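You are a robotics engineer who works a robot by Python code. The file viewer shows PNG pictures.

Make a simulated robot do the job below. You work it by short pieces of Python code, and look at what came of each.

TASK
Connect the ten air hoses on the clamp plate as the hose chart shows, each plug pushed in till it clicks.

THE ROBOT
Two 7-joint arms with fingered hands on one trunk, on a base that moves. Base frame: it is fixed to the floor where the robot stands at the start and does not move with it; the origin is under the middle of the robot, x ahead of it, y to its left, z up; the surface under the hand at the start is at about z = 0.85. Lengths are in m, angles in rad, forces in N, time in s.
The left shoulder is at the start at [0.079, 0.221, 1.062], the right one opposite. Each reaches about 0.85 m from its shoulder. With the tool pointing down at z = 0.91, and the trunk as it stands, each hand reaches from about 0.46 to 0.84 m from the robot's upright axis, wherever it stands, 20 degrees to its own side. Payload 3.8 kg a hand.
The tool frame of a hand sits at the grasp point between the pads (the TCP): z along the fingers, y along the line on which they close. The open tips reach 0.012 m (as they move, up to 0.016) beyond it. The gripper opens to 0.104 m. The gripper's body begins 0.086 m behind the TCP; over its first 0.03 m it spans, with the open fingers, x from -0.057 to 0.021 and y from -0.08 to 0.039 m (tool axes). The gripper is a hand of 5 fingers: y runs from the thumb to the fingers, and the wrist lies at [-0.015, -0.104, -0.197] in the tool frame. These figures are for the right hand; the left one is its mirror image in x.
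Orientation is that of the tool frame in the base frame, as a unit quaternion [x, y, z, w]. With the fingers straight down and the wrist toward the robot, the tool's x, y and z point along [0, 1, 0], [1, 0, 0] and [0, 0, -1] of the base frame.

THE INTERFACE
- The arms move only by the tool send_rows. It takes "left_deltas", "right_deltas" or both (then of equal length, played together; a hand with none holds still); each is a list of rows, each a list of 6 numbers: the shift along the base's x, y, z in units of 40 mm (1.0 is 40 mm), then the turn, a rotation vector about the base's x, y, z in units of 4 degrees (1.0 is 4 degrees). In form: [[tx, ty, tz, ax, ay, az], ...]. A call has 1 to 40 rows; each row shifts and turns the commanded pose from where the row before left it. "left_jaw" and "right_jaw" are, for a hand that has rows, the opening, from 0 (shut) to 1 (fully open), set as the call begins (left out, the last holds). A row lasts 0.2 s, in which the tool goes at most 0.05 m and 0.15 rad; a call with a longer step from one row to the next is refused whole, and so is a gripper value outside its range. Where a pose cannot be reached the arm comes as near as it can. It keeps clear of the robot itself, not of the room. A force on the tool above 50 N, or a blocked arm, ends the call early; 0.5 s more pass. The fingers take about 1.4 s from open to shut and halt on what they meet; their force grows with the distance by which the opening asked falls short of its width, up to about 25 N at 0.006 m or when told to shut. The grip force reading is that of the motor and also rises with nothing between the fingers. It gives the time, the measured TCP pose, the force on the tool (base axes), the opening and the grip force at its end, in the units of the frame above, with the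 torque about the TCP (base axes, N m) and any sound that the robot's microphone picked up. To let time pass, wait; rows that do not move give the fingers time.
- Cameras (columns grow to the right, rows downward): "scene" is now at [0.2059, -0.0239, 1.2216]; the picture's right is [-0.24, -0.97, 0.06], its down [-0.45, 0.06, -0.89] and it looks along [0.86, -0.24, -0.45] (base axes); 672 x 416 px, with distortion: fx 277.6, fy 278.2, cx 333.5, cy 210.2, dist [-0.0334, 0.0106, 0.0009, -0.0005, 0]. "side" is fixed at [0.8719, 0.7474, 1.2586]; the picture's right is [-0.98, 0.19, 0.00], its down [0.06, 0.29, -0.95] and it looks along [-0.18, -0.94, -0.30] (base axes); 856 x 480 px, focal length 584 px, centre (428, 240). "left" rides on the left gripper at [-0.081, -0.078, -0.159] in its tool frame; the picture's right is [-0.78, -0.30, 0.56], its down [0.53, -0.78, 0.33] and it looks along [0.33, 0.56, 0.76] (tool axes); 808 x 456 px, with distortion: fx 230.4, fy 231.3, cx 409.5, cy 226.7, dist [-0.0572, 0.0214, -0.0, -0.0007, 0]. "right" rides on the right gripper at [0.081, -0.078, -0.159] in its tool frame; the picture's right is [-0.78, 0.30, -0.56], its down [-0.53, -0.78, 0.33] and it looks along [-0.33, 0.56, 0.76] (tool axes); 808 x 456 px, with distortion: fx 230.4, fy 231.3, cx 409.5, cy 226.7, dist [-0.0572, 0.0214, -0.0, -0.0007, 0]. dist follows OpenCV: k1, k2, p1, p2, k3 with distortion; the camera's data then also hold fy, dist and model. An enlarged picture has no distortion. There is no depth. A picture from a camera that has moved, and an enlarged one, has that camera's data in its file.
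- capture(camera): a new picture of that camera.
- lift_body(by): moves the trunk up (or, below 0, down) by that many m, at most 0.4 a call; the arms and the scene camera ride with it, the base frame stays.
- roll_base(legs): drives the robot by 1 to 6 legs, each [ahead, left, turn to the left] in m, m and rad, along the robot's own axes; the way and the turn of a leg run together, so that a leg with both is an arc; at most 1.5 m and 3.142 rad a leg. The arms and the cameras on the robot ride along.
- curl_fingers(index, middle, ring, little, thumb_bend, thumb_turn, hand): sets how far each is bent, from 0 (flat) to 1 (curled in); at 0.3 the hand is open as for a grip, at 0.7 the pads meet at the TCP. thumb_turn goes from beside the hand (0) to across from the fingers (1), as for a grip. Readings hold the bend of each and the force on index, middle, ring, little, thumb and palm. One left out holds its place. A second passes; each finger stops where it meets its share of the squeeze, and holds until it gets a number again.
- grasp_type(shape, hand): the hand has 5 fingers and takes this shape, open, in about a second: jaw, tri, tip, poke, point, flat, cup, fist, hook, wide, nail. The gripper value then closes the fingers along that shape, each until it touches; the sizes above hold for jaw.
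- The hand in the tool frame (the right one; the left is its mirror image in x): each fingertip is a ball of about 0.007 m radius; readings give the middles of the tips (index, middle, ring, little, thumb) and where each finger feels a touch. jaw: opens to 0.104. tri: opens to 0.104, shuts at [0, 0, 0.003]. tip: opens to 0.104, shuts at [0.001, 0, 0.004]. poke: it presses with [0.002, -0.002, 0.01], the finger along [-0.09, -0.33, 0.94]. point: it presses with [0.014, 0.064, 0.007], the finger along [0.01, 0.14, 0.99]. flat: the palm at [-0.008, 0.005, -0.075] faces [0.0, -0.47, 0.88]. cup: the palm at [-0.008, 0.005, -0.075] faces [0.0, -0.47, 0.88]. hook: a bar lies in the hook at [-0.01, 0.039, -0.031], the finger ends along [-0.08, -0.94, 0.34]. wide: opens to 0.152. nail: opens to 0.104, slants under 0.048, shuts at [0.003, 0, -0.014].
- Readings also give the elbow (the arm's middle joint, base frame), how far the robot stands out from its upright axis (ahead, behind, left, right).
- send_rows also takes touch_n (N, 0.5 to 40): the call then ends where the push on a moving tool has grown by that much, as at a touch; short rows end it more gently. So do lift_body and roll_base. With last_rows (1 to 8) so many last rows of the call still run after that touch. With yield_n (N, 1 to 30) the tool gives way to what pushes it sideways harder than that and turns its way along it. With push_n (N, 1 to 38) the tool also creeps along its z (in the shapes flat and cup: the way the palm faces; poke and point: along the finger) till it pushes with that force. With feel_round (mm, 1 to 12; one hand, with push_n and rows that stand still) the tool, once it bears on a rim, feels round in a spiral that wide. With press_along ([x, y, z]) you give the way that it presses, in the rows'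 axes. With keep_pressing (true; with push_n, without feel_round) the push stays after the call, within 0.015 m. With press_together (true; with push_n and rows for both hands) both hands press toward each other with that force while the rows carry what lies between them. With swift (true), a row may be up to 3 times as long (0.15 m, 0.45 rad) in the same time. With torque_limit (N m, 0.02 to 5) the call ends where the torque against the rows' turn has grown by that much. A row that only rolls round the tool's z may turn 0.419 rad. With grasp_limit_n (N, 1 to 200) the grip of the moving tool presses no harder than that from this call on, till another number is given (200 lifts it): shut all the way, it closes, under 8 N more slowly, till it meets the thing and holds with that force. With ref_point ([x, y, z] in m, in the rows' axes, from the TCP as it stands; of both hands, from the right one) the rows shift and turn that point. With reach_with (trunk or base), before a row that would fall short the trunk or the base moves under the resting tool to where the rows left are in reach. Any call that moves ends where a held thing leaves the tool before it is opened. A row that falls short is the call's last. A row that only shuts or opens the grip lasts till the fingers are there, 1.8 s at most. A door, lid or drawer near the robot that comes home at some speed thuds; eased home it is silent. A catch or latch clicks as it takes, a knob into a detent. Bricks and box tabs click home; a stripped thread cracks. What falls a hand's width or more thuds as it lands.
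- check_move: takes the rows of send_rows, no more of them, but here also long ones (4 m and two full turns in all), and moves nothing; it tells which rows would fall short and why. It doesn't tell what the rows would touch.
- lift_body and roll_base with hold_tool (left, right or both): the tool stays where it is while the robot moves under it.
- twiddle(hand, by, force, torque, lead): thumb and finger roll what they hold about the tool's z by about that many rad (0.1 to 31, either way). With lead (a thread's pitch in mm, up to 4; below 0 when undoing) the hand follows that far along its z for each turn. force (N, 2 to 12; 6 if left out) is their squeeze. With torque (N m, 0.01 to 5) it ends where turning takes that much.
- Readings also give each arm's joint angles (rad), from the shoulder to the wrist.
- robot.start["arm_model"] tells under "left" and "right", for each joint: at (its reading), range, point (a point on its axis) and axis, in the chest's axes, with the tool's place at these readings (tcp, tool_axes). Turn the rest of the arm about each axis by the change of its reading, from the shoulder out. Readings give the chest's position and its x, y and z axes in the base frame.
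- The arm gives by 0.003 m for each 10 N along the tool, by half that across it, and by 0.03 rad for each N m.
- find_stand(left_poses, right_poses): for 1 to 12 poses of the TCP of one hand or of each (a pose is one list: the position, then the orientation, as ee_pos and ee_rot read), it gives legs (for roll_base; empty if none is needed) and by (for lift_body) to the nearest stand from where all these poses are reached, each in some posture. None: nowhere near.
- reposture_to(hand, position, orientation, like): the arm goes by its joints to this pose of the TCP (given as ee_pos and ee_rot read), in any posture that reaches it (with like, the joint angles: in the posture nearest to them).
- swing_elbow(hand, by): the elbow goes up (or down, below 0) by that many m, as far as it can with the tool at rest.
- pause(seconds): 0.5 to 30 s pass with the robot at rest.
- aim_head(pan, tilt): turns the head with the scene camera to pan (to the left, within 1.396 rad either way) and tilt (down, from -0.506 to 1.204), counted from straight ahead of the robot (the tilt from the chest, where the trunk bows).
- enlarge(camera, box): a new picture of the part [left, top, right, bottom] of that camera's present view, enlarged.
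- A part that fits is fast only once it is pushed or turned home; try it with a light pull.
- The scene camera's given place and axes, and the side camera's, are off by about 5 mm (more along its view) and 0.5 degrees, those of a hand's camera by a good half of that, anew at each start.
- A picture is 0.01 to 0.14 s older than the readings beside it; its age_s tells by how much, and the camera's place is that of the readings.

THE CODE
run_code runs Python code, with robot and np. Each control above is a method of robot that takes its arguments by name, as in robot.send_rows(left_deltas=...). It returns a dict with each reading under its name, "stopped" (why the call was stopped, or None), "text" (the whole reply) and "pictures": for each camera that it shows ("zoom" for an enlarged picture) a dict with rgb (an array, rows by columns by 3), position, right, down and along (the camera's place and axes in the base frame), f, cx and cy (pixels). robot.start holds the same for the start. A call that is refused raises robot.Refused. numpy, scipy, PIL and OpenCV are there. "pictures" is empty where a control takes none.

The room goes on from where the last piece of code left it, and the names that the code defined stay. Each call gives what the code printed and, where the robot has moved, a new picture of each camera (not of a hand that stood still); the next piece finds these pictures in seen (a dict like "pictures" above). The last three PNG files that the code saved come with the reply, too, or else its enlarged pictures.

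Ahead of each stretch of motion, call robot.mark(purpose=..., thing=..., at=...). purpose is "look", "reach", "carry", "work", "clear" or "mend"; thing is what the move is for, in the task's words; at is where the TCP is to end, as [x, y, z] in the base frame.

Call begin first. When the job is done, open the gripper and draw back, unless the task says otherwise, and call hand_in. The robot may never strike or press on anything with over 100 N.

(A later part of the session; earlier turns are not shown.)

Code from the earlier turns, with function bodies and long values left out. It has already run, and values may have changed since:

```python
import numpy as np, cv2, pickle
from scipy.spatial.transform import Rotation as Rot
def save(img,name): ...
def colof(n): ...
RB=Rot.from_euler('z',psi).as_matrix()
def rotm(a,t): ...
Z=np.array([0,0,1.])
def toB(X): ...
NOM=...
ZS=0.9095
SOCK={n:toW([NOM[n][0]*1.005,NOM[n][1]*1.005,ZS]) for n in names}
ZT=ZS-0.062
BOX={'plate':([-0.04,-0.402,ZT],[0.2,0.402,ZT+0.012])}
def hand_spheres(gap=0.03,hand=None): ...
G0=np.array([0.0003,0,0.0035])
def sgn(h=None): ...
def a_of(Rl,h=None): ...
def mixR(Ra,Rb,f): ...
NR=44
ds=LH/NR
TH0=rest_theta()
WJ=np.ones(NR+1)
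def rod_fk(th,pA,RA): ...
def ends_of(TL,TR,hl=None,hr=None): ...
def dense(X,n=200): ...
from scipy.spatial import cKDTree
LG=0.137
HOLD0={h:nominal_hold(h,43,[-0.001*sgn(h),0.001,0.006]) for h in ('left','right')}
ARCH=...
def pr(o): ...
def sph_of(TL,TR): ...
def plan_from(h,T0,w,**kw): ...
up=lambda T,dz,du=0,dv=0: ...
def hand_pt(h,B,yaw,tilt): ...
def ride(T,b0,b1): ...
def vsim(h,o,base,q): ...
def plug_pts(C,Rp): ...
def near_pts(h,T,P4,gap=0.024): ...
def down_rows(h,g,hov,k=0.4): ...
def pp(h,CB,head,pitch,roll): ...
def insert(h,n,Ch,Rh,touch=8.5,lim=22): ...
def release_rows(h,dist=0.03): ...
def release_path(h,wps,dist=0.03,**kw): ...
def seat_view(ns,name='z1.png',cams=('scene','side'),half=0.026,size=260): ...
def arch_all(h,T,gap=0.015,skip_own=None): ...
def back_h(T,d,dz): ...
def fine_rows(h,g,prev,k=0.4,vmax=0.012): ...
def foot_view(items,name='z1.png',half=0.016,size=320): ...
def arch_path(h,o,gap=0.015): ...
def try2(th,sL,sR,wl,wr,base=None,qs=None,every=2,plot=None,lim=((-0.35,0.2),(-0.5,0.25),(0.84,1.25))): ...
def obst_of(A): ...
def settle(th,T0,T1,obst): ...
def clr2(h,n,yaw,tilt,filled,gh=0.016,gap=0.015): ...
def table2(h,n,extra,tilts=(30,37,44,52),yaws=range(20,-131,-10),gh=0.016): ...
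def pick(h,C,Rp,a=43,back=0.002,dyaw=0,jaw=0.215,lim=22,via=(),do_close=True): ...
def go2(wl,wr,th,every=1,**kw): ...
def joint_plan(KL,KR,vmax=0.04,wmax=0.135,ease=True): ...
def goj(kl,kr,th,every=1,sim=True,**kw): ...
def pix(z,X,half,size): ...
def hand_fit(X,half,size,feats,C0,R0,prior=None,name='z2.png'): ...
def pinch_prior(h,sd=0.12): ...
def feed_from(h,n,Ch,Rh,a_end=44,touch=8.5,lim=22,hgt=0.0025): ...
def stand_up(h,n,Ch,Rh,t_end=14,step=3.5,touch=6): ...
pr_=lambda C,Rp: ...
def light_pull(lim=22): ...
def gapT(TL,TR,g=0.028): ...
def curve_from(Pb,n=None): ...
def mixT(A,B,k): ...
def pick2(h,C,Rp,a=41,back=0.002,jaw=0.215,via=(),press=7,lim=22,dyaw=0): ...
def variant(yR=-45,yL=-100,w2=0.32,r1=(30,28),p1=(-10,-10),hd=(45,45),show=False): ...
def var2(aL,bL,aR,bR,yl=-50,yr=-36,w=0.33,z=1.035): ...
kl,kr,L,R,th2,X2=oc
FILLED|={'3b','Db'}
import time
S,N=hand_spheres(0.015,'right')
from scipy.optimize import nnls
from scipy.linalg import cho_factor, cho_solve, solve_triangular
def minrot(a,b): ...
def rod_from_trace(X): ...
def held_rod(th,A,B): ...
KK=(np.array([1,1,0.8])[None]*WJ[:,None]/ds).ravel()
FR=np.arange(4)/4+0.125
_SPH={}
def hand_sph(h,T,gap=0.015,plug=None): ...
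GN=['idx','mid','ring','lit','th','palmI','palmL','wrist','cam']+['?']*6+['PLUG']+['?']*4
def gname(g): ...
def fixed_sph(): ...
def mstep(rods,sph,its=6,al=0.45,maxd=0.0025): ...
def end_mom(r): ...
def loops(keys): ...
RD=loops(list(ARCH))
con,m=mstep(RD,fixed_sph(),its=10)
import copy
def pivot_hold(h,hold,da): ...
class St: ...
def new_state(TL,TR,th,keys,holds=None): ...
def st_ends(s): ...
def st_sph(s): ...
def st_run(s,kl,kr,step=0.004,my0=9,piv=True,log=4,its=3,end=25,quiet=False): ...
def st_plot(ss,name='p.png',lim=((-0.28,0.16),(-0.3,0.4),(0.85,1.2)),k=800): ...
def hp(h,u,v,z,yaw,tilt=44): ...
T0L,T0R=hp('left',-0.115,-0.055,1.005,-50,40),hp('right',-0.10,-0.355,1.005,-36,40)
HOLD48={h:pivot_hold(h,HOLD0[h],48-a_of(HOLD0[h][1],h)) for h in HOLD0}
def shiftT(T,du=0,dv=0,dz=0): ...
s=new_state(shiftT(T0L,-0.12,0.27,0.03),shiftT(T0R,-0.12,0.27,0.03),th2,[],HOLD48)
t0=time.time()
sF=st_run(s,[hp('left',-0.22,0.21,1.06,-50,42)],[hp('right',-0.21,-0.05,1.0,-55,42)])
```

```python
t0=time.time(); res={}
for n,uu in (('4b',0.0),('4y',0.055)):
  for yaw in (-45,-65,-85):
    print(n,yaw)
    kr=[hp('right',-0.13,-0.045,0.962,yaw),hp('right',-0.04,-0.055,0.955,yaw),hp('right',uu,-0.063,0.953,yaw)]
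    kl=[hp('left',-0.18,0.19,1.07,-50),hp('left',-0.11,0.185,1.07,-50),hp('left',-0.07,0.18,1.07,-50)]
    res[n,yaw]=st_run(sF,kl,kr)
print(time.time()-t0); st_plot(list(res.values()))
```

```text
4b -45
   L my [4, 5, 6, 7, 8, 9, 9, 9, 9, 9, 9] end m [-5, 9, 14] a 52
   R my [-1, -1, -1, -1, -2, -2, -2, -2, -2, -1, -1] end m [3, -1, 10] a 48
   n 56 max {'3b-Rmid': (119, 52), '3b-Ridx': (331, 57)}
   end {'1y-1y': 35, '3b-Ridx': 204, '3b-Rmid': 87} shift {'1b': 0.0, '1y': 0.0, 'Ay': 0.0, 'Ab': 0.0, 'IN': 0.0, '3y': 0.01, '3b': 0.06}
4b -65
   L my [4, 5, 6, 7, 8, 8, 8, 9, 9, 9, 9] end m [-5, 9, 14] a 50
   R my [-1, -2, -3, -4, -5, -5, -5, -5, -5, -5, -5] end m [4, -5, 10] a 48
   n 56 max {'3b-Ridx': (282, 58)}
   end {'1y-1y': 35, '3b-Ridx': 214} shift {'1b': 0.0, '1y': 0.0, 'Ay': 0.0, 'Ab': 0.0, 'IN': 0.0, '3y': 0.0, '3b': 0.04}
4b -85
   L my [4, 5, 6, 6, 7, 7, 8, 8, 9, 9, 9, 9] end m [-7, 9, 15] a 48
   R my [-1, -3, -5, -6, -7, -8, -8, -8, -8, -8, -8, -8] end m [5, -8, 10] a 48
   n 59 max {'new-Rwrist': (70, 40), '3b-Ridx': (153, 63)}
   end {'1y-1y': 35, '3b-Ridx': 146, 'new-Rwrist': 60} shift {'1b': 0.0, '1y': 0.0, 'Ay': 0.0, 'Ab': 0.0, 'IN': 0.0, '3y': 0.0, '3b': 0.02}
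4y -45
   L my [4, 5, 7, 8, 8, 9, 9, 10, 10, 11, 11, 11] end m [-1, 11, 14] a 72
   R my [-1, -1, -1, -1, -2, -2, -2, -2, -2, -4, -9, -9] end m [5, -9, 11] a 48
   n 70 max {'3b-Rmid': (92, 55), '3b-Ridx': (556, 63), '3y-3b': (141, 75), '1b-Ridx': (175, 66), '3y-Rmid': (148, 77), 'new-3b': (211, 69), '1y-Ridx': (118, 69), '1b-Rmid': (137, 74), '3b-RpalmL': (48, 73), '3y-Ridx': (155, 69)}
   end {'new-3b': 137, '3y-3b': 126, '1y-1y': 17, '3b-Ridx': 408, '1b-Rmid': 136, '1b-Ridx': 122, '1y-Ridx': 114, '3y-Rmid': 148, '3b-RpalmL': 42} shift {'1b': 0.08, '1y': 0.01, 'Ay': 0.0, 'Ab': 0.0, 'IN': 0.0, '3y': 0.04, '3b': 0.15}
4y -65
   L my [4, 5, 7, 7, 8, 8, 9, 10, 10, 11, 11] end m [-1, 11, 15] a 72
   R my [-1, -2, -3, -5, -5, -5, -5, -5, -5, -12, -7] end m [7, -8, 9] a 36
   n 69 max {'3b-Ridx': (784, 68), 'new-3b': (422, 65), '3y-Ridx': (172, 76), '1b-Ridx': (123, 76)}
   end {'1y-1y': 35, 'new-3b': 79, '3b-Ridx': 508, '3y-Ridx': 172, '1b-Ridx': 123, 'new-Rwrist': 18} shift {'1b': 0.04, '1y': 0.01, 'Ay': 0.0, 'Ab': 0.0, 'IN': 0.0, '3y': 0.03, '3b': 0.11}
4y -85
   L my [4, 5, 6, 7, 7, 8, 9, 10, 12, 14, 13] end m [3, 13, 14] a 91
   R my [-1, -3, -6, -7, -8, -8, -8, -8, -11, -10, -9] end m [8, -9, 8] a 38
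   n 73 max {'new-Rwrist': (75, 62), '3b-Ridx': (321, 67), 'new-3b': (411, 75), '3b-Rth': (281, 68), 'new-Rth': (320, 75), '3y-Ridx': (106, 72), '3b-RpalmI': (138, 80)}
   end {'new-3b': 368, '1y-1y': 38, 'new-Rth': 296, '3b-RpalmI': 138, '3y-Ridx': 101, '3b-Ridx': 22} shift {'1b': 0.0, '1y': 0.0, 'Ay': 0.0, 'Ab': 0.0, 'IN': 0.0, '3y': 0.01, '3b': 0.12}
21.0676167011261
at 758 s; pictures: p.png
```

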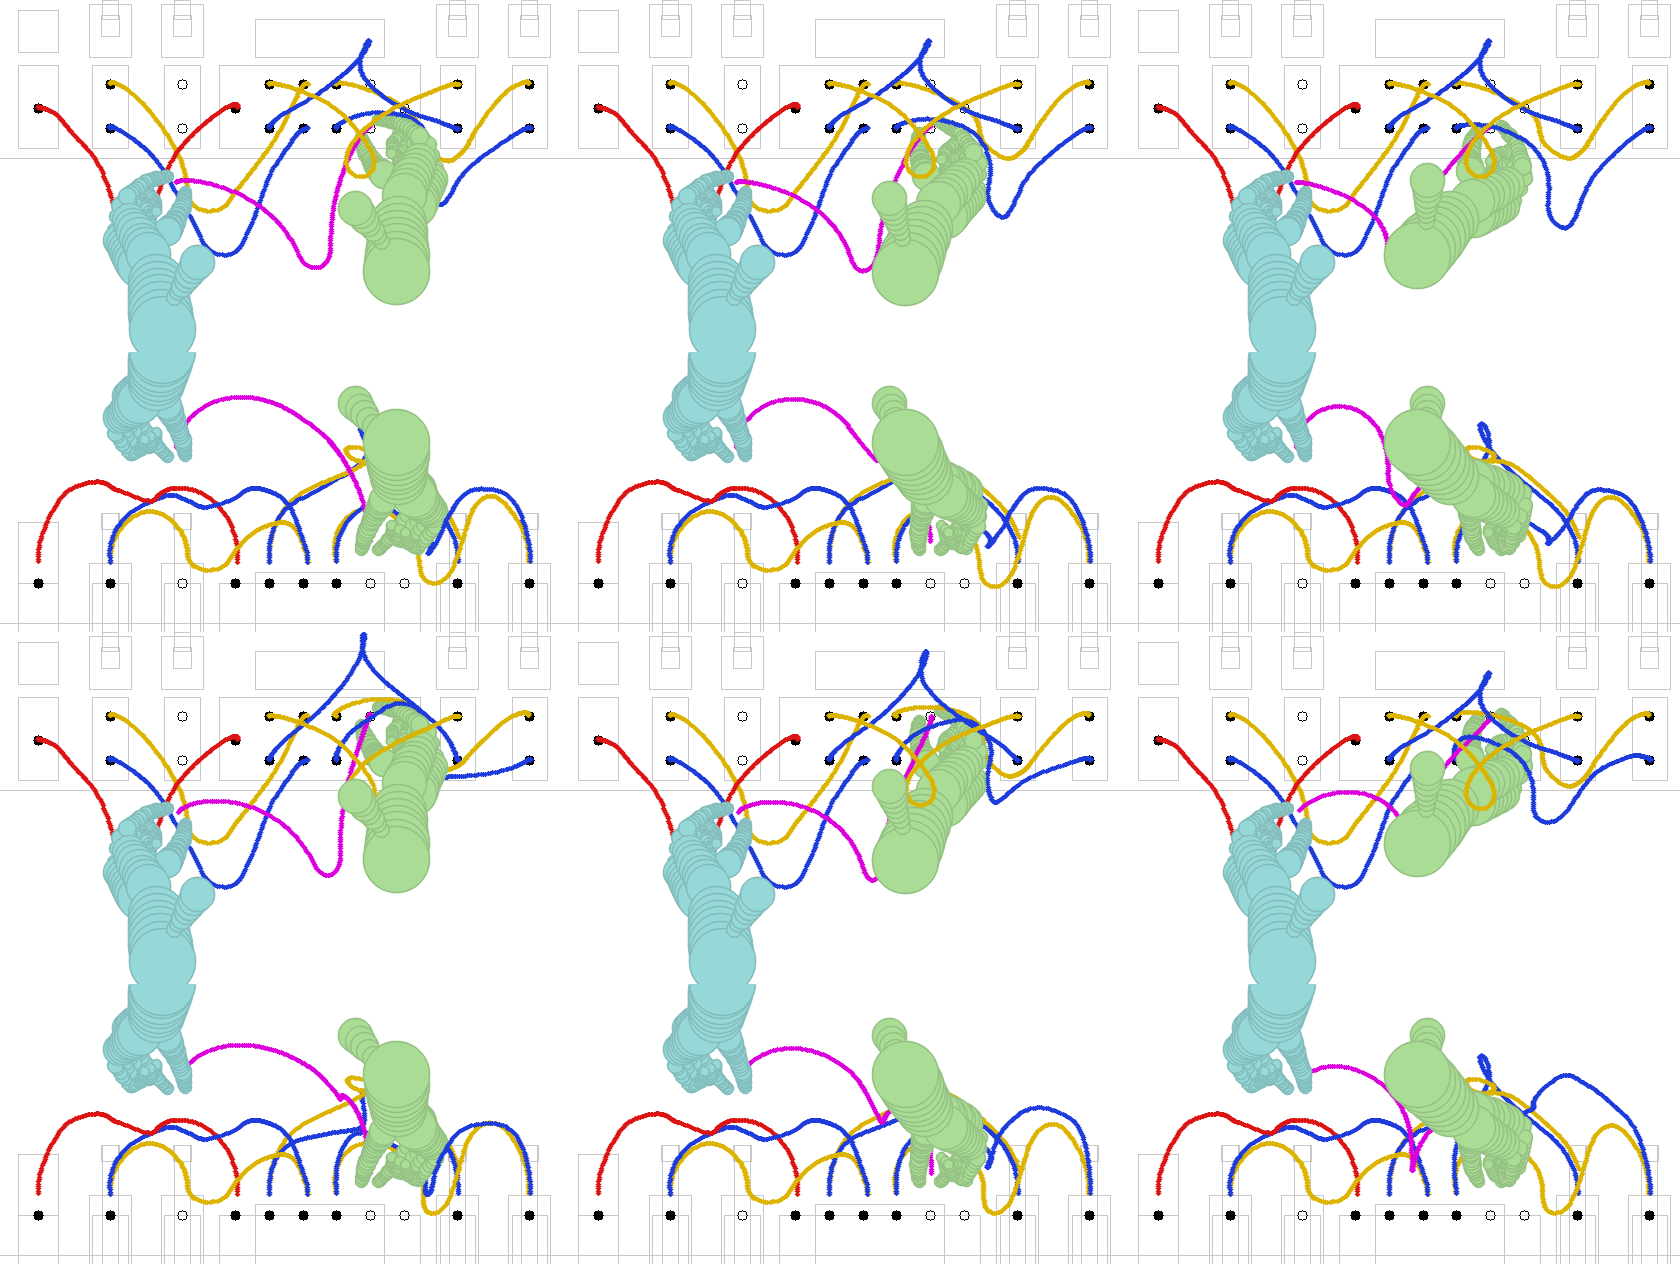

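```python
def seat(s,h,n):
    s=copy.deepcopy(s); T=s.T[h]; hold=s.hold[h]; Cw,Rw=T[0]+T[1]@hold[0],T[1]@hold[1]; Q=minrot(Rw[:,2],-Z); Rw2=Q@Rw; Cw2=SOCK[n]+Z*0.013
    g=T[0]+T[1]@(G0*[sgn(h),1,1]); T2=(T[0]+(SOCK[n]+Z*0.016-g),T[1]); h2=(T2[1].T@(Cw2-T2[0]),T2[1].T@Rw2)
    for k in np.linspace(0,1,9)[1:]:
        s.T[h]=mixT(T,T2,k); s.hold[h]=(hold[0]*(1-k)+h2[0]*k,mixR(hold[1],h2[1],k)); s.rods['new']['A'],s.rods['new']['B']=st_ends(s); mstep(s.rods,st_sph(s),its=3,maxd=0.004)
    s.fix[h]=(s.T[h],s.hold[h]); s.gap[h]=0.022; s.extra=s.extra+[np.array([np.r_[SOCK[n]+Z*z,0.008,60] for z in (0.006,0.012,0.018)])]; return s
def rbase(n,uu,yaw,yl=-75,s0=None,zl=1.06):
    kr=[hp('right',-0.13,-0.045,0.962,yaw),hp('right',-0.04,-0.055,0.955,yaw),hp('right',uu,-0.063,0.953,yaw)]
    kl=[hp('left',-0.18,0.185,zl,-60),hp('left',-0.11,0.175,zl,yl),hp('left',-0.06,0.17,zl,yl)]
    s=st_run(s0 or sF,kl,kr); s=seat(s,'right',n)
    s2=st_run(s,[],[hp('right',uu-0.02,-0.066,0.945,yaw),hp('right',-0.05,-0.06,0.955,yaw),hp('right',-0.16,-0.06,0.96,yaw)]); return s,s2
s4b,s4b2=rbase('4b',0,-55); s4y,s4y2=rbase('4y',0.055,-55); st_plot([s4b,s4b2,s4y,s4y2][:2]+[s4y,s4y2])
```

```text
L my [4, 4, 5, 5, 5, 4, 4, 3, 3, 2, 2] end m [-7, 2, 16] a 48
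   R my [-1, -2, -2, -3, -3, -3, -4, -4, -3, -3, -3] end m [3, -3, 10] a 48
   n 58 max {'3b-Ridx': (353, 57)}
   end {'1y-1y': 35, '3b-Ridx': 320} shift {'1b': 0.0, '1y': 0.0, 'Ay': 0.0, 'Ab': 0.0, 'IN': 0.0, '3y': 0.01, '3b': 0.05}
   L my [3, 3, 3, 3, 3, 3, 3, 3, 3, 3, 3] end m [-8, 3, 17] a 48
   n 43 max {'3b-Ridx': (263, 0)}
   end {'1y-1y': 38} shift {'1b': 0.0, '1y': 0.0, 'Ay': 0.0, 'Ab': 0.0, 'IN': 0.0, '3y': 0.0, '3b': 0.0}
   L my [4, 4, 5, 5, 4, 4, 3, 3, 4, 4, 4] end m [-9, 4, 17] a 48
   R my [-1, -2, -2, -3, -3, -3, -3, -4, -4, -9, -17] end m [11, -9, 11] a 29
   n 69 max {'3b-Rmid': (1402, 69), '3b-Ridx': (1780, 66), '3y-3b': (108, 64), '1b-Ridx': (200, 67), 'new-3b': (642, 65), '3y-Ridx': (205, 68), '1y-Ridx': (44, 68), 'new-Rth': (124, 75), '3b-Rring': (631, 75)}
   end {'new-3b': 378, '1y-1y': 30, '3b-Rmid': 84, '3b-Rring': 392, '1b-Ridx': 192, '3y-Ridx': 154, 'new-Rth': 102, '1y-Ridx': 36, '3y-Rmid': 31, '3b-Ridx': 92} shift {'1b': 0.06, '1y': 0.01, 'Ay': 0.0, 'Ab': 0.0, 'IN': 0.0, '3y': 0.04, '3b': 0.1}
   L my [5, 5, 5, 5, 4, 4, 4, 4, 4, 4, 5] end m [-11, 5, 19] a 48
   n 56 max {'new-3b': (338, 32), '1b-1y': (69, 6), '3y-3b': (64, 0), '3b-Rmid': (3719, 38), '3b-Rring': (1659, 35), '3y-Ridx': (156, 3), '1b-RpalmI': (44, 0), '3b-Ridx': (2475, 52), '1b-Ridx': (184, 6)}
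   end {'new-3b': 161, '1y-1y': 38} shift {'1b': 0.0, '1y': 0.0, 'Ay': 0.0, 'Ab': 0.0, 'IN': 0.0, '3y': 0.01, '3b': 0.03}
at 758 s; pictures: p.png
```

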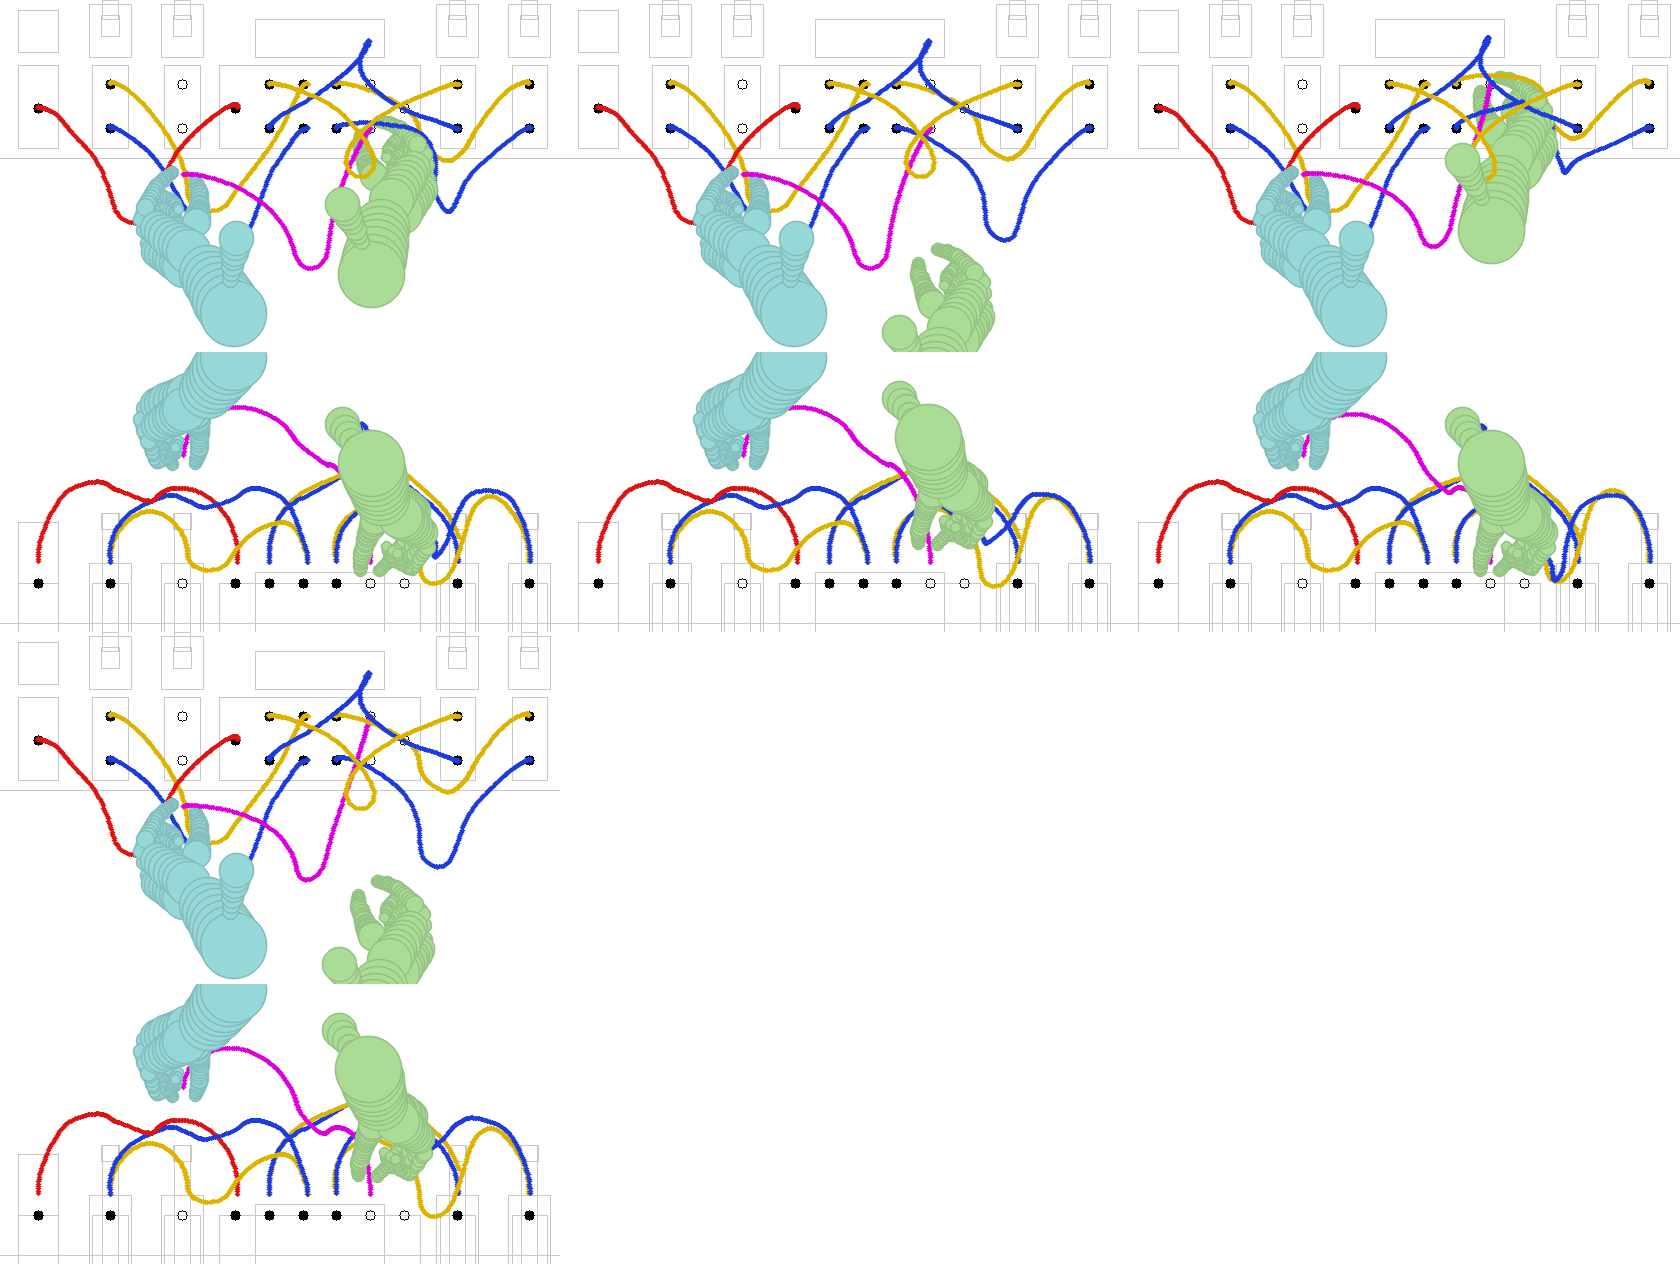

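```python
def lonly(s):
    s=copy.deepcopy(s); s.on['right']=False
    for k in ('1b','1y','3y'): pass
    return s
resB={}; t0=time.time()
for nm,s0,uu in (('Bb',s4b2,0.0),('By',s4y2,0.055)):
  for yaw,col in ((-40,(0.025,0.175)),(-60,(0.025,0.175)),(-85,(-0.045,0.14))):
    if nm=='By' and yaw>-80: col=(0.055,0.172)
    print(nm,yaw,col)
    kl=[hp('left',col[0]-0.01,col[1],1.065,yaw),hp('left',col[0],col[1],1.02,yaw),hp('left',col[0],col[1],0.975,yaw),hp('left',uu,0.172,0.953,yaw)]
    resB[nm,yaw]=st_run(lonly(s0),kl,[])
print(time.time()-t0); st_plot(list(resB.values()))
```

```text
Bb -40 (0.025, 0.175)
   L my [3, 3, 4, 5, 7, 7, 6, 4, 4, 3, 4, 4] end m [-5, 4, 13] a 48
   n 59 max {'IN-Lth': (156, 66), 'Ab-Llit': (885, 54), 'Ay-Lmid': (618, 54), 'IN-LpalmL': (119, 59), 'Ay-Lring': (315, 65), 'Ab-LpalmL': (383, 66)}
   end {'1y-1y': 38, 'Ay-Lmid': 501, 'Ab-LpalmL': 383, 'IN-LpalmL': 118, 'Ay-Lring': 283, 'IN-Lth': 156, 'Ab-Llit': 211} shift {'1b': 0.0, '1y': 0.0, 'Ay': 0.09, 'Ab': 0.09, 'IN': 0.03, '3y': 0.01, '3b': 0.0}
Bb -60 (0.025, 0.175)
   L my [3, 2, 2, 2, 1, 0, -1, -1, -1, -1] end m [-5, -1, 14] a 48
   n 52 max {'IN-Lth': (207, 52), 'Ab-Llit': (1772, 45), 'Ab-Lring': (2257, 45), 'Ay-Lmid': (176, 48), 'Ay-Lidx': (342, 58)}
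   end {'1y-1y': 35, 'Ab-Lring': 1458, 'Ab-Llit': 929, 'Ay-Lidx': 299, 'IN-Lth': 201, 'Ay-Lmid': 142} shift {'1b': 0.0, '1y': 0.0, 'Ay': 0.08, 'Ab': 0.14, 'IN': 0.06, '3y': 0.0, '3b': 0.0}
Bb -85 (-0.045, 0.14)
   L my [3, 1, 0, -1, -2, -3, -3, -4, -5, -6, -6, -6] end m [-4, -6, 14] a 48
   n 49 max {'Ab-Llit': (191, 45), 'Ab-Lring': (162, 46), 'Ay-Lidx': (206, 49), 'IN-Lidx': (210, 46), 'Ay-Lmid': (101, 50), 'Ab-LpalmL': (150, 48), 'IN-LpalmI': (76, 48)}
   end {'1y-1y': 35, 'Ay-Lidx': 192, 'Ab-LpalmL': 141, 'Ay-Lmid': 35, 'IN-LpalmI': 38, 'Ab-Lmid': 23, 'Ab-Lring': 36} shift {'1b': 0.0, '1y': 0.0, 'Ay': 0.07, 'Ab': 0.06, 'IN': 0.04, '3y': 0.0, '3b': 0.0}
By -40 (0.055, 0.172)
   L my [5, 5, 5, 5, 6, 8, 7, 6, 5, 4, 3, 3] end m [-8, 3, 16] a 48
   n 61 max {'new-3b': (245, 36), 'Ay-Lring': (2810, 58), 'Ay-Llit': (2313, 59), 'Ab-LpalmL': (252, 60)}
   end {'new-3b': 219, '1y-1y': 35, 'new-Ab': 15, 'Ay-Llit': 1660, 'Ay-Lring': 2403, 'Ab-LpalmL': 249, 'IN-Lwrist': 26} shift {'1b': 0.0, '1y': 0.0, 'Ay': 0.09, 'Ab': 0.03, 'IN': 0.02, '3y': 0.0, '3b': 0.03}
By -60 (0.055, 0.172)
   L my [5, 4, 4, 4, 4, 3, 2, 1, 0, -1, -1] end m [-5, -1, 14] a 48
   n 56 max {'new-3b': (316, 9), 'Ab-IN': (62, 59), 'Ay-Lring': (1147, 54), 'Ab-Llit': (259, 52), 'Ay-Llit': (528, 51), 'IN-LpalmL': (153, 52), 'Ab-LpalmL': (345, 55), 'IN-Lwrist': (79, 59)}
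   end {'Ab-IN': 50, '1y-1y': 35, 'Ay-Lring': 1064, 'Ay-Llit': 445, 'Ab-LpalmL': 257, 'IN-Lwrist': 69, 'IN-LpalmL': 135} shift {'1b': 0.0, '1y': 0.0, 'Ay': 0.09, 'Ab': 0.07, 'IN': 0.04, '3y': 0.0, '3b': 0.0}
By -85 (-0.045, 0.14)
   L my [5, 5, 3, 2, 1, 0, -1, -3, -4, -8, -11, -9] end m [-6, -9, 14] a 43
   n 61 max {'new-3b': (168, 0), 'Ab-Llit': (141, 42), 'Ab-Lring': (73, 43), 'Ay-Lidx': (425, 59), 'IN-Lidx': (123, 45), 'Ay-Lmid': (397, 60), 'Ab-LpalmL': (121, 47), 'IN-LpalmI': (53, 48), 'Ab-Lmid': (56, 53), 'new-IN': (114, 60)}
   end {'new-IN': 85, '1y-1y': 38, 'new-Ab': 26, 'Ay-Lidx': 387, 'Ay-Lmid': 378, 'IN-LpalmI': 42, 'new-Lwrist': 32, 'Ab-LpalmL': 22} shift {'1b': 0.0, '1y': 0.0, 'Ay': 0.07, 'Ab': 0.01, 'IN': 0.06, '3y': 0.01, '3b': 0.0}
22.553715705871582
at 758 s; pictures: p.png
```

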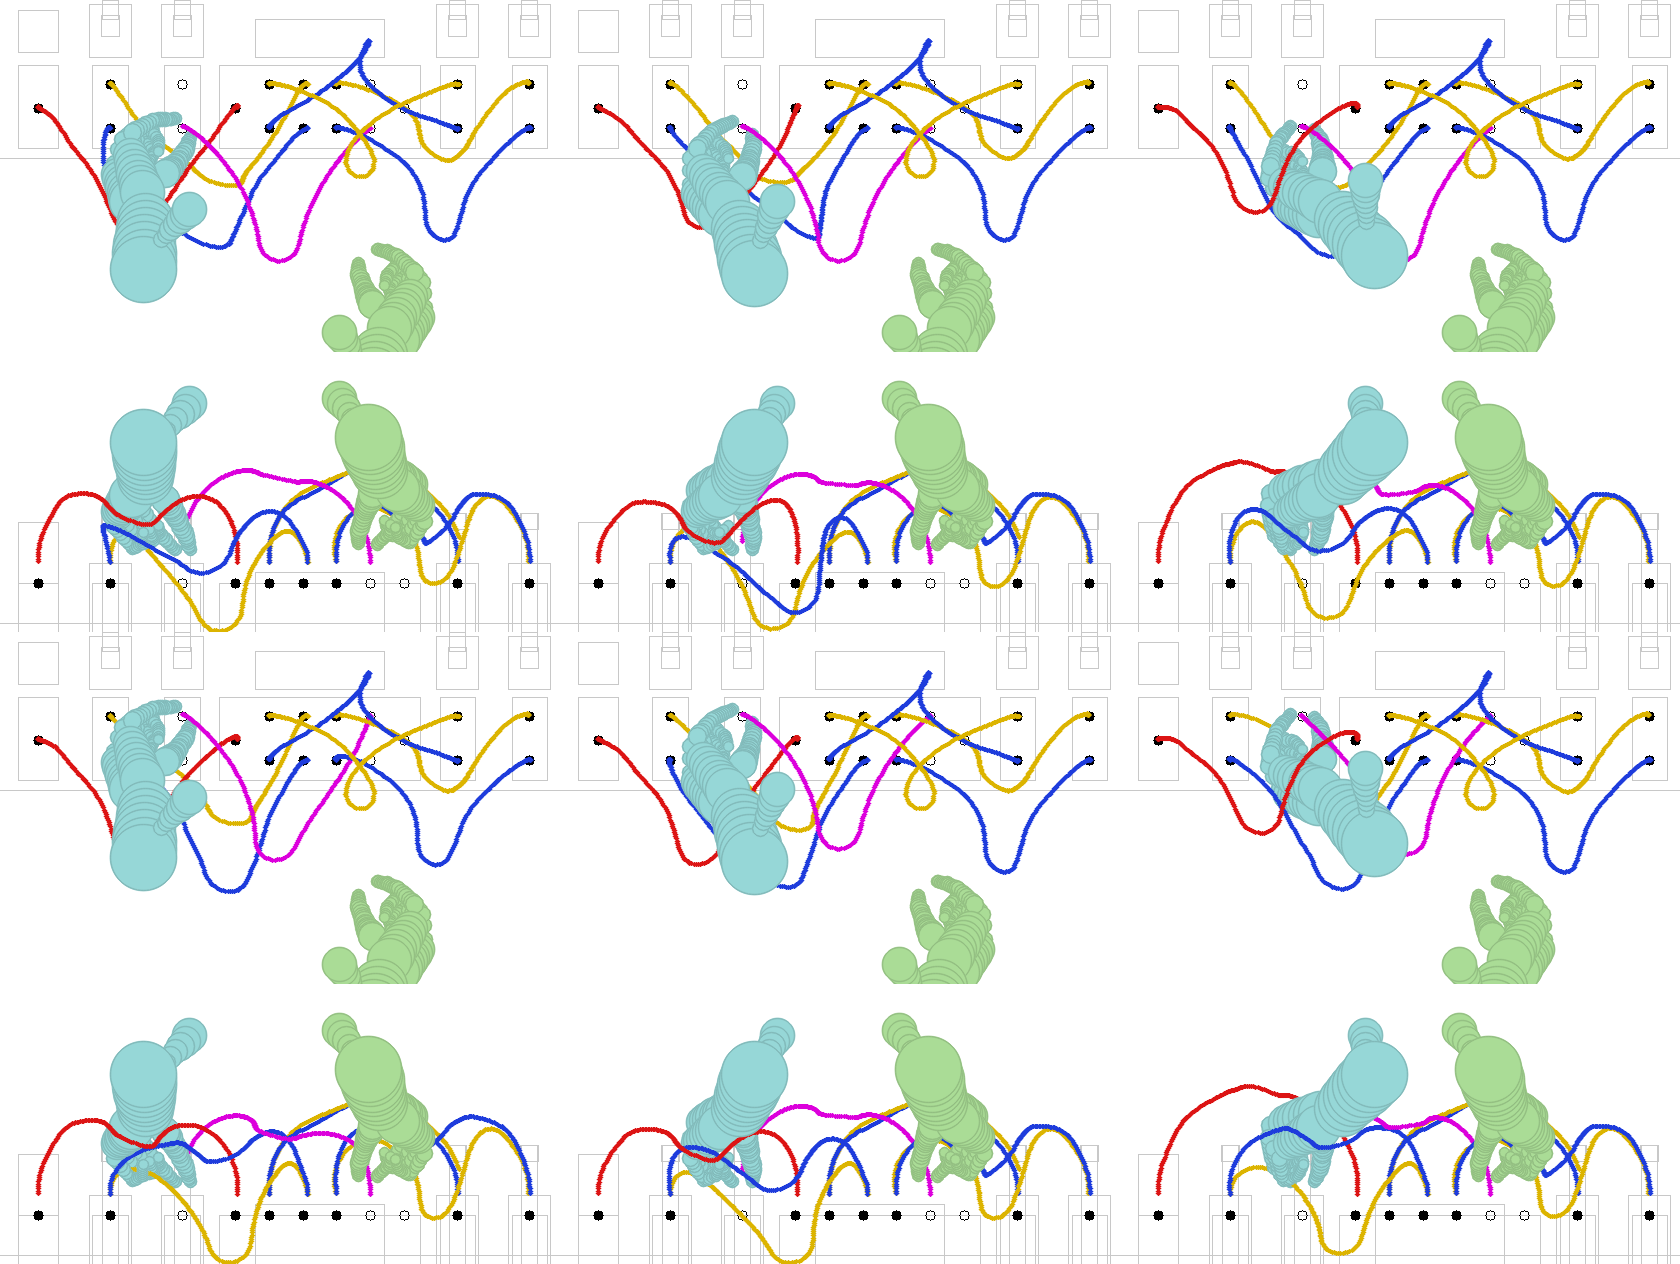

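```python
def do_right(s0,n,yaw,tilt=44,yl=-70,zl=1.06,vin=-0.045,zin=0.957,out=True):
    uu=NOM[n][0]; print(' R',n,yaw,tilt)
    kr=[hp('right',-0.13,vin,zin+0.003,yaw,tilt),hp('right',-0.04,(vin-0.063)/2,zin-0.003,yaw,tilt),hp('right',uu,-0.063,0.952,yaw,tilt)]
    kl=[hp('left',-0.18,0.185,zl,-60,40),hp('left',-0.12,0.175,zl,yl,40),hp('left',-0.09,0.17,zl,yl,40)]
    s=st_run(s0,kl,kr); s1=seat(s,'right',n)
    if not out: return s,s1,None
    s2=st_run(s1,[],[hp('right',uu-0.016,-0.068,0.943,yaw,tilt),hp('right',-0.05,-0.065,0.955,yaw,tilt),hp('right',-0.17,-0.07,0.96,yaw,tilt),hp('right',-0.22,-0.13,1.0,yaw,tilt)]); return s,s1,s2
def do_left(s0,n,yaw,tilt=38,col=(-0.045,0.14),out=True):
    uu=NOM[n][0]; print(' L',n,yaw,tilt,col)
    kl=[hp('left',col[0]-0.01,col[1],1.06,yaw,tilt),hp('left',col[0],col[1],1.02,yaw,tilt),hp('left',col[0]+0.005,col[1]+0.003,0.972,yaw,tilt),hp('left',uu,0.172,0.952,yaw,tilt)]
    s=st_run(lonly(s0),kl,[]); s1=seat(s,'left',n)
    if not out: return s,s1,None
    s2=st_run(s1,[hp('left',uu-0.018,0.170,0.945,yaw,tilt),hp('left',col[0],col[1]+0.012,0.975,yaw,tilt),hp('left',col[0]-0.01,col[1]+0.012,1.03,yaw,tilt),hp('left',col[0]-0.03,col[1]+0.02,1.12,yaw,tilt)],[]); return s,s1,s2
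def next_hose(sdone,name):
    s=copy.deepcopy(sF); r=copy.deepcopy(sdone.rods); r[name]=r.pop('new'); r['new']=s.rods['new']; s.rods=r; s.extra=list(sdone.extra)
    for h in ('left','right'): s.T[h]=shiftT(s.T[h],-0.04)
    s.rods['new']['A'],s.rods['new']['B']=st_ends(s); return s
t0=time.time()
print('== blue first'); a1,a2,a3=do_right(sF,'4b',-60); a4,a5,a6=do_left(a3,'Bb',-85)
sN=next_hose(a6,'4b'); b1,b2,b3=do_right(sN,'4y',-55,vin=-0.08); b4,b5,b6=do_left(b3,'By',-62,col=(-0.03,0.135))
print(time.time()-t0); st_plot([a4,a6,b1,b3,b4,b6])
```

```text
== blue first
 R 4b -60 44
   L my [4, 4, 5, 5, 5, 4, 4, 4, 4, 5, 5] end m [-7, 5, 15] a 48
   R my [-1, -2, -3, -3, -4, -4, -5, -5, -5, -5, -5] end m [3, -5, 10] a 48
   n 56 max {'3b-Ridx': (269, 57)}
   end {'1y-1y': 38, '3b-Ridx': 255} shift {'1b': 0.0, '1y': 0.0, 'Ay': 0.0, 'Ab': 0.0, 'IN': 0.0, '3y': 0.01, '3b': 0.04}
   L my [6, 6, 6, 6, 6, 6, 6, 6, 6, 6, 6] end m [-7, 6, 16] a 48
   n 68 max {'3b-Ridx': (233, 1)}
   end {'1y-1y': 38} shift {'1b': 0.0, '1y': 0.0, 'Ay': 0.0, 'Ab': 0.0, 'IN': 0.0, '3y': 0.01, '3b': 0.0}
 L Bb -85 38 (-0.045, 0.14)
   L my [6, 4, 2, 0, -1, -2, -3, -4, -4, -6, -6, -6] end m [-4, -6, 14] a 48
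   n 51 max {'Ab-Llit': (177, 45), 'Ab-Lring': (108, 48), 'Ay-Lidx': (197, 58), 'IN-Lidx': (268, 52), 'Ay-Lmid': (74, 54), 'Ab-LpalmL': (126, 50)}
   end {'1y-1y': 38, 'Ab-IN': 14, 'IN-Lidx': 266, 'Ay-Lidx': 197, 'Ab-LpalmL': 118, 'Ab-Lring': 67, 'Ay-Lmid': 73} shift {'1b': 0.0, '1y': 0.0, 'Ay': 0.07, 'Ab': 0.04, 'IN': 0.04, '3y': 0.0, '3b': 0.0}
   n 55 max {'Ay-Lmid': (220, 0), 'Ay-Lidx': (203, 0), 'Ab-LpalmI': (97, 1), 'Ab-LpalmL': (774, 12), 'Ab-Lwrist': (92, 7), 'IN-LpalmI': (49, 8), 'IN-Lidx': (51, 15), 'Ab-Lmid': (101, 14), 'Ab-Llit': (265, 20), 'Ab-Lring': (105, 19)}
   end {'1y-1y': 35, 'new-Ab': 12} shift {'1b': 0.0, '1y': 0.0, 'Ay': 0.0, 'Ab': 0.01, 'IN': 0.0, '3y': 0.01, '3b': 0.0}
 R 4y -55 44
   L my [4, 5, 5, 5, 6, 5, 5, 5, 6, 7, 8] end m [-5, 8, 13] a 48
   R my [0, -1, -1, -1, -1, -2, -2, -3, -4, -5, -10] end m [3, -9, 8] a 44
   n 80 max {'1y-1y': (48, 84), '3b-Rmid': (72, 75), '3b-Ridx': (530, 76), '4b-RPLUG': (458, 66), '4b-Rth': (1244, 69), '3y-3b': (119, 78), '1b-Ridx': (199, 79), '3y-Rmid': (89, 84), '3b-new': (318, 83), '4b-new': (165, 86), '3y-Ridx': (189, 79)}
   end {'4b-new': 157, '3b-new': 268, '1y-1y': 45, '1y-new': 18, '1b-1y': 15, '4b-Rth': 633, '1b-Ridx': 197, '3b-Ridx': 331, '3y-Ridx': 174, 'new-Rwrist': 33, '3y-Rmid': 11} shift {'1b': 0.07, '1y': 0.02, 'Ay': 0.0, 'Ab': 0.0, 'IN': 0.0, '3y': 0.04, '3b': 0.14}
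   L my [10, 10, 9, 9, 9, 9, 9, 9, 9, 9] end m [-3, 9, 15] a 62
   n 82 max {'3b-new': (181, 32), '4b-new': (112, 5), '1b-1y': (70, 7), '3b-Ridx': (369, 2), '4b-Rth': (1239, 0), '3y-Ridx': (183, 2), '1b-RpalmI': (49, 1), '3y-Rmid': (78, 1), '1b-Ridx': (206, 7), '3b-Rmid': (113, 17), '3b-Rlit': (49, 28)}
   end {'1y-1y': 38, 'Ab-4b': 12} shift {'1b': 0.0, '1y': 0.0, 'Ay': 0.0, 'Ab': 0.01, 'IN': 0.0, '3y': 0.01, '3b': 0.0}
 L By -62 38 (-0.03, 0.135)
   L my [9, 8, 8, 6, 4, 0, -7, -13, -9, -10] end m [-4, -9, 15] a 50
   n 62 max {'Ab-4b': (63, 29), '4b-LPLUG': (192, 32), '4b-Lth': (528, 62), 'IN-Lmid': (331, 60), 'Ab-Llit': (2391, 61), '4b-new': (694, 48), 'Ab-Lring': (2320, 61), 'Ay-Lmid': (704, 61), 'Ay-Lidx': (422, 57), '4b-Lidx': (1723, 46), 'IN-Lidx': (397, 61), '3b-4b': (97, 67), 'IN-Lring': (122, 57), 'Ay-4b': (203, 63), 'IN-new': (92, 61)}
   end {'Ay-4b': 201, '4b-new': 403, '3b-4b': 84, 'IN-new': 51, '1y-1y': 35, 'Ab-Llit': 2198, 'Ab-Lring': 2179, 'Ay-Lmid': 633, '4b-Lth': 447, 'Ay-Lidx': 239, 'IN-Lidx': 350, 'IN-Lmid': 252, 'IN-Lring': 32} shift {'1b': 0.0, '1y': 0.0, 'Ay': 0.05, 'Ab': 0.06, 'IN': 0.11, '3y': 0.01, '3b': 0.01}
   n 64 max {'4b-new': (292, 0), '3b-4b': (99, 0), 'Ab-Lring': (2162, 14), 'Ay-Lidx': (1213, 0), 'Ab-Llit': (2609, 33), 'Ay-fix': (107, 0), '4b-Lth': (581, 0), 'Ab-LpalmL': (584, 0), 'IN-Lidx': (112, 34), 'IN-LpalmI': (224, 1), 'Ay-Lmid': (458, 6), 'Ab-4b': (56, 31), '4b-Lidx': (1296, 19), 'IN-Lmid': (106, 38)}
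   end {'4b-new': 213, '1y-1y': 38, 'Ab-4b': 26, 'IN-new': 26} shift {'1b': 0.0, '1y': 0.0, 'Ay': 0.0, 'Ab': 0.03, 'IN': 0.01, '3y': 0.0, '3b': 0.0}
41.88423490524292
at 758 s; pictures: p.png
```

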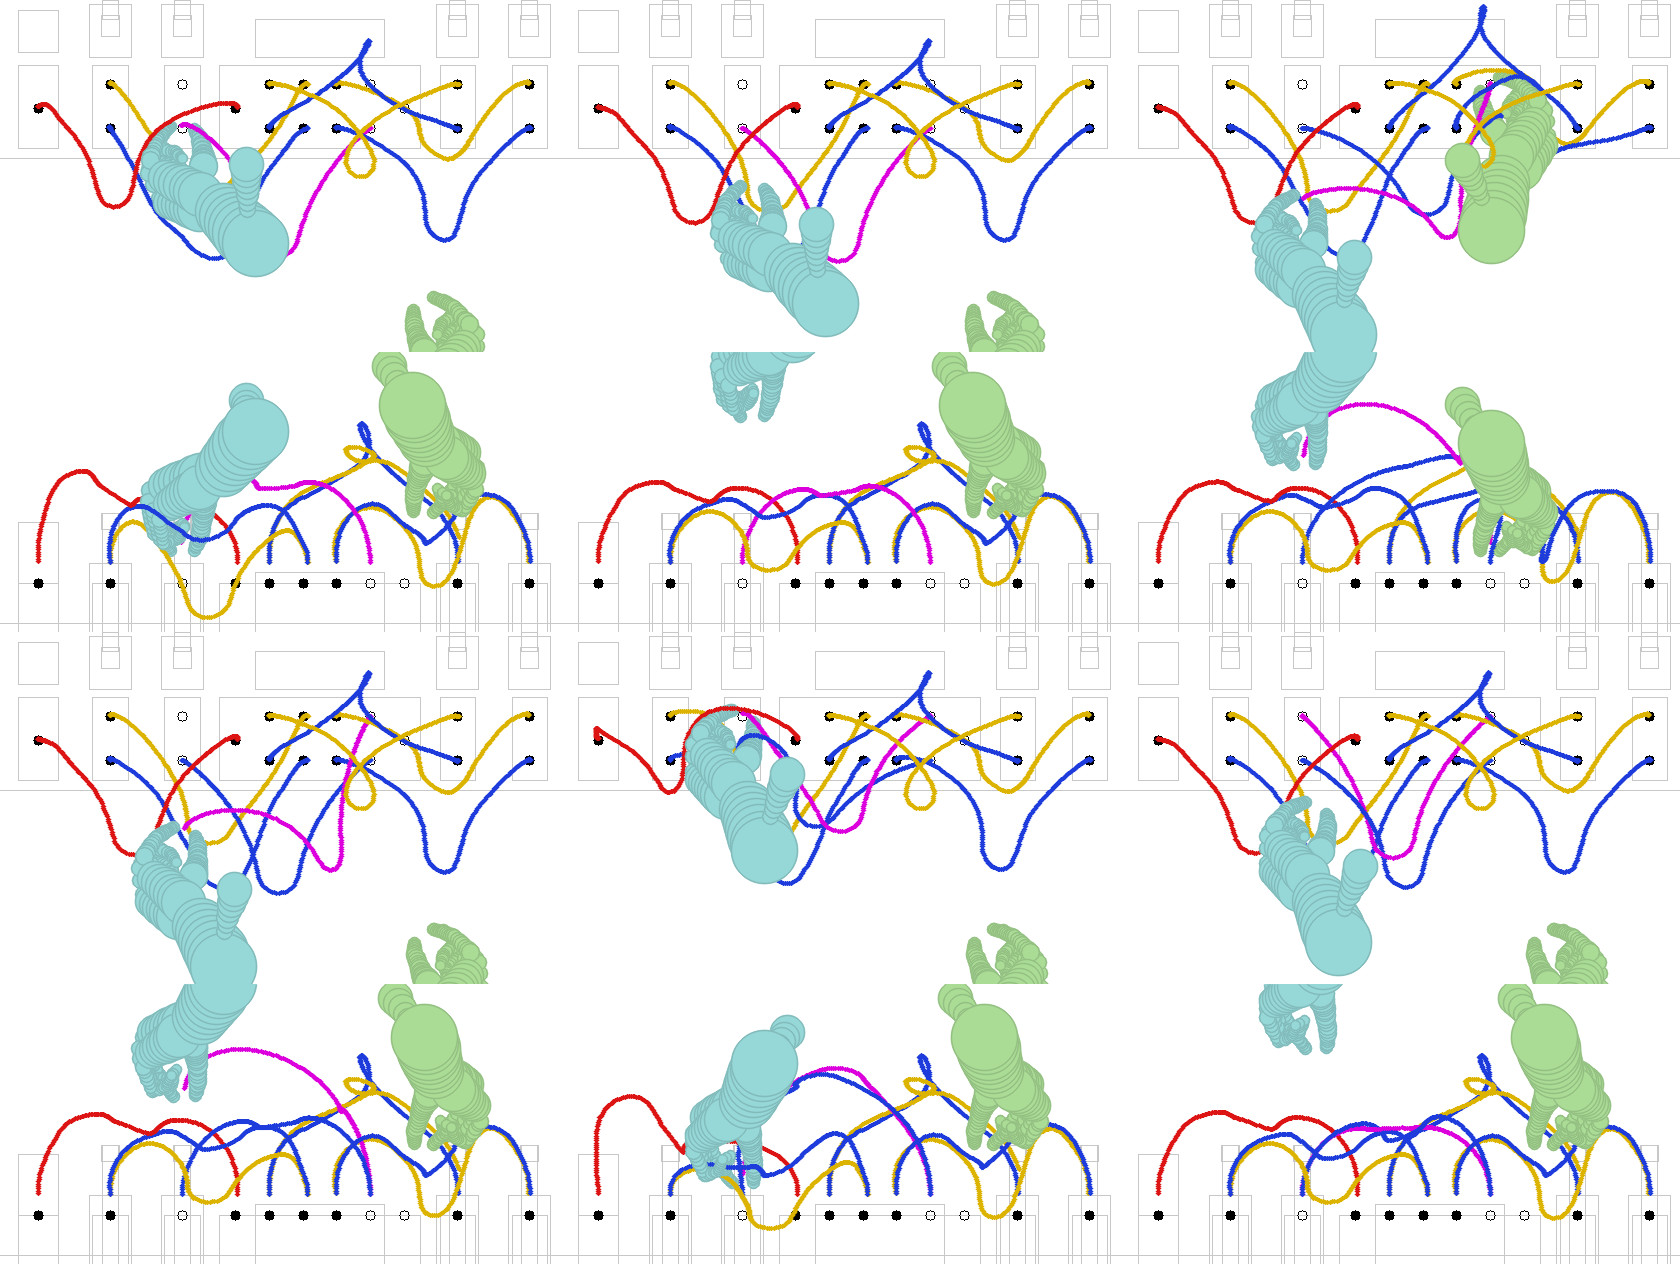

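```python
t0=time.time()
print('== yellow first'); c1,c2,c3=do_right(sF,'4y',-75); c4,c5,c6=do_left(c3,'By',-85)
sN2=next_hose(c6,'4y'); d1,d2,d3=do_right(sN2,'4b',-55,vin=-0.06); d4,d5,d6=do_left(d3,'Bb',-85)
print(time.time()-t0); st_plot([c1,c4,c6,d1,d4,d6],name='p2.png')
```

```text
== yellow first
 R 4y -75 44
   L my [4, 4, 4, 4, 4, 4, 4, 5, 6, 7, 9, 9] end m [-8, 9, 16] a 48
   R my [-1, -3, -4, -6, -6, -6, -6, -6, -7, -12, -11, -7] end m [8, -7, 8] a 34
   n 70 max {'new-Rwrist': (63, 68), '3b-Ridx': (973, 70), 'new-3b': (308, 66), '3y-Ridx': (160, 74), '3b-Rth': (531, 70), '1b-Ridx': (67, 69), 'new-Rth': (109, 72), '3b-Rmid': (189, 69), '1b-3b': (102, 77)}
   end {'new-3b': 88, '1b-3b': 102, '1b-1y': 22, '1y-1y': 29, '3b-Ridx': 496, '3y-Ridx': 156, 'new-Rwrist': 56, 'new-Rth': 46} shift {'1b': 0.01, '1y': 0.01, 'Ay': 0.0, 'Ab': 0.0, 'IN': 0.0, '3y': 0.02, '3b': 0.1}
   L my [10, 10, 9, 10, 9, 10, 10, 10, 10, 10] end m [-1, 10, 19] a 76
   n 82 max {'new-3b': (175, 47), '3b-RpalmI': (228, 3), '3y-Ridx': (110, 0), 'new-Rwrist': (72, 0), '3b-Ridx': (124, 18), '3b-Rmid': (53, 24)}
   end {'new-3b': 143, '1y-1y': 35} shift {'1b': 0.0, '1y': 0.0, 'Ay': 0.0, 'Ab': 0.0, 'IN': 0.0, '3y': 0.01, '3b': 0.02}
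 L By -85 38 (-0.045, 0.14)
   L my [9, 7, 4, 1, 0, -2, -4, -10, -7, -7, -7] end m [0, -7, 15] a 69
   n 63 max {'new-3b': (185, 3), 'Ab-Llit': (131, 45), 'Ab-Lring': (107, 46), 'Ay-Lidx': (366, 61), 'IN-Lidx': (250, 52), 'Ay-Lmid': (407, 62), 'new-IN': (238, 51), 'Ab-LpalmL': (101, 50), 'IN-LpalmI': (107, 70)}
   end {'1y-1y': 35, 'IN-LpalmI': 107, 'Ay-Lmid': 397, 'Ay-Lidx': 332, 'Ab-LpalmL': 35, 'new-Lwrist': 33} shift {'1b': 0.0, '1y': 0.0, 'Ay': 0.07, 'Ab': 0.01, 'IN': 0.08, '3y': 0.01, '3b': 0.0}
   n 67 max {'Ay-Lidx': (908, 0), 'Ay-Lmid': (664, 0), 'IN-LpalmI': (69, 6), 'Ab-Lwrist': (62, 18), 'Ab-LpalmL': (253, 21), 'Ab-Lmid': (71, 10), 'IN-Lidx': (50, 25), 'Ab-Lring': (101, 30), 'Ab-Llit': (261, 31)}
   end {'1y-1y': 38, 'new-IN': 24} shift {'1b': 0.0, '1y': 0.0, 'Ay': 0.0, 'Ab': 0.0, 'IN': 0.01, '3y': 0.0, '3b': 0.0}
 R 4b -55 44
   L my [4, 4, 5, 5, 5, 5, 5, 5, 5, 5, 5] end m [-6, 5, 15] a 48
   R my [-1, -1, -1, -2, -2, -2, -3, -3, -3, -4, -4] end m [3, -4, 10] a 48
   n 65 max {'3b-Rmid': (59, 54), '3b-Ridx': (317, 71)}
   end {'IN-4y': 25, '1y-1y': 38, '3b-Ridx': 307} shift {'1b': 0.0, '1y': 0.0, 'Ay': 0.0, 'Ab': 0.0, 'IN': 0.01, '3y': 0.01, '3b': 0.05}
   L my [6, 6, 6, 6, 6, 6, 6, 6, 6, 6, 6] end m [-7, 6, 16] a 48
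   n 68 max {'3b-Ridx': (231, 4), '3b-Rmid': (43, 14)}
   end {'IN-4y': 25, '1y-1y': 38} shift {'1b': 0.0, '1y': 0.0, 'Ay': 0.0, 'Ab': 0.0, 'IN': 0.01, '3y': 0.01, '3b': 0.0}
 L Bb -85 38 (-0.045, 0.14)
   L my [6, 4, 2, 0, -1, -2, -3, -4, -4, -6, -6, -6] end m [-4, -6, 14] a 48
   n 51 max {'IN-4y': (57, 47), 'Ab-Llit': (187, 48), 'Ab-Lring': (124, 49), 'Ay-Lidx': (198, 58), 'IN-Lidx': (286, 57), 'Ay-Lmid': (75, 49), 'Ab-LpalmL': (135, 58)}
   end {'IN-4y': 44, '1y-1y': 38, 'IN-Lidx': 243, 'Ay-Lidx': 198, 'Ab-LpalmL': 135, 'Ay-Lmid': 73, 'Ab-Lring': 46} shift {'1b': 0.0, '1y': 0.0, 'Ay': 0.07, 'Ab': 0.05, 'IN': 0.04, '3y': 0.01, '3b': 0.0}
   n 55 max {'Ay-Lmid': (218, 0), 'Ay-Lidx': (204, 0), 'Ab-LpalmI': (97, 1), 'Ab-LpalmL': (630, 11), 'Ab-Lwrist': (93, 7), 'IN-LpalmI': (46, 8), 'IN-Lidx': (46, 14), 'Ab-Lmid': (52, 13), 'Ab-Llit': (288, 20), 'Ab-Lring': (104, 19)}
   end {'IN-4y': 22, '1y-1y': 35, 'Ab-new': 11} shift {'1b': 0.0, '1y': 0.0, 'Ay': 0.0, 'Ab': 0.01, 'IN': 0.01, '3y': 0.01, '3b': 0.0}
40.27138590812683
at 758 s; pictures: p2.png
```

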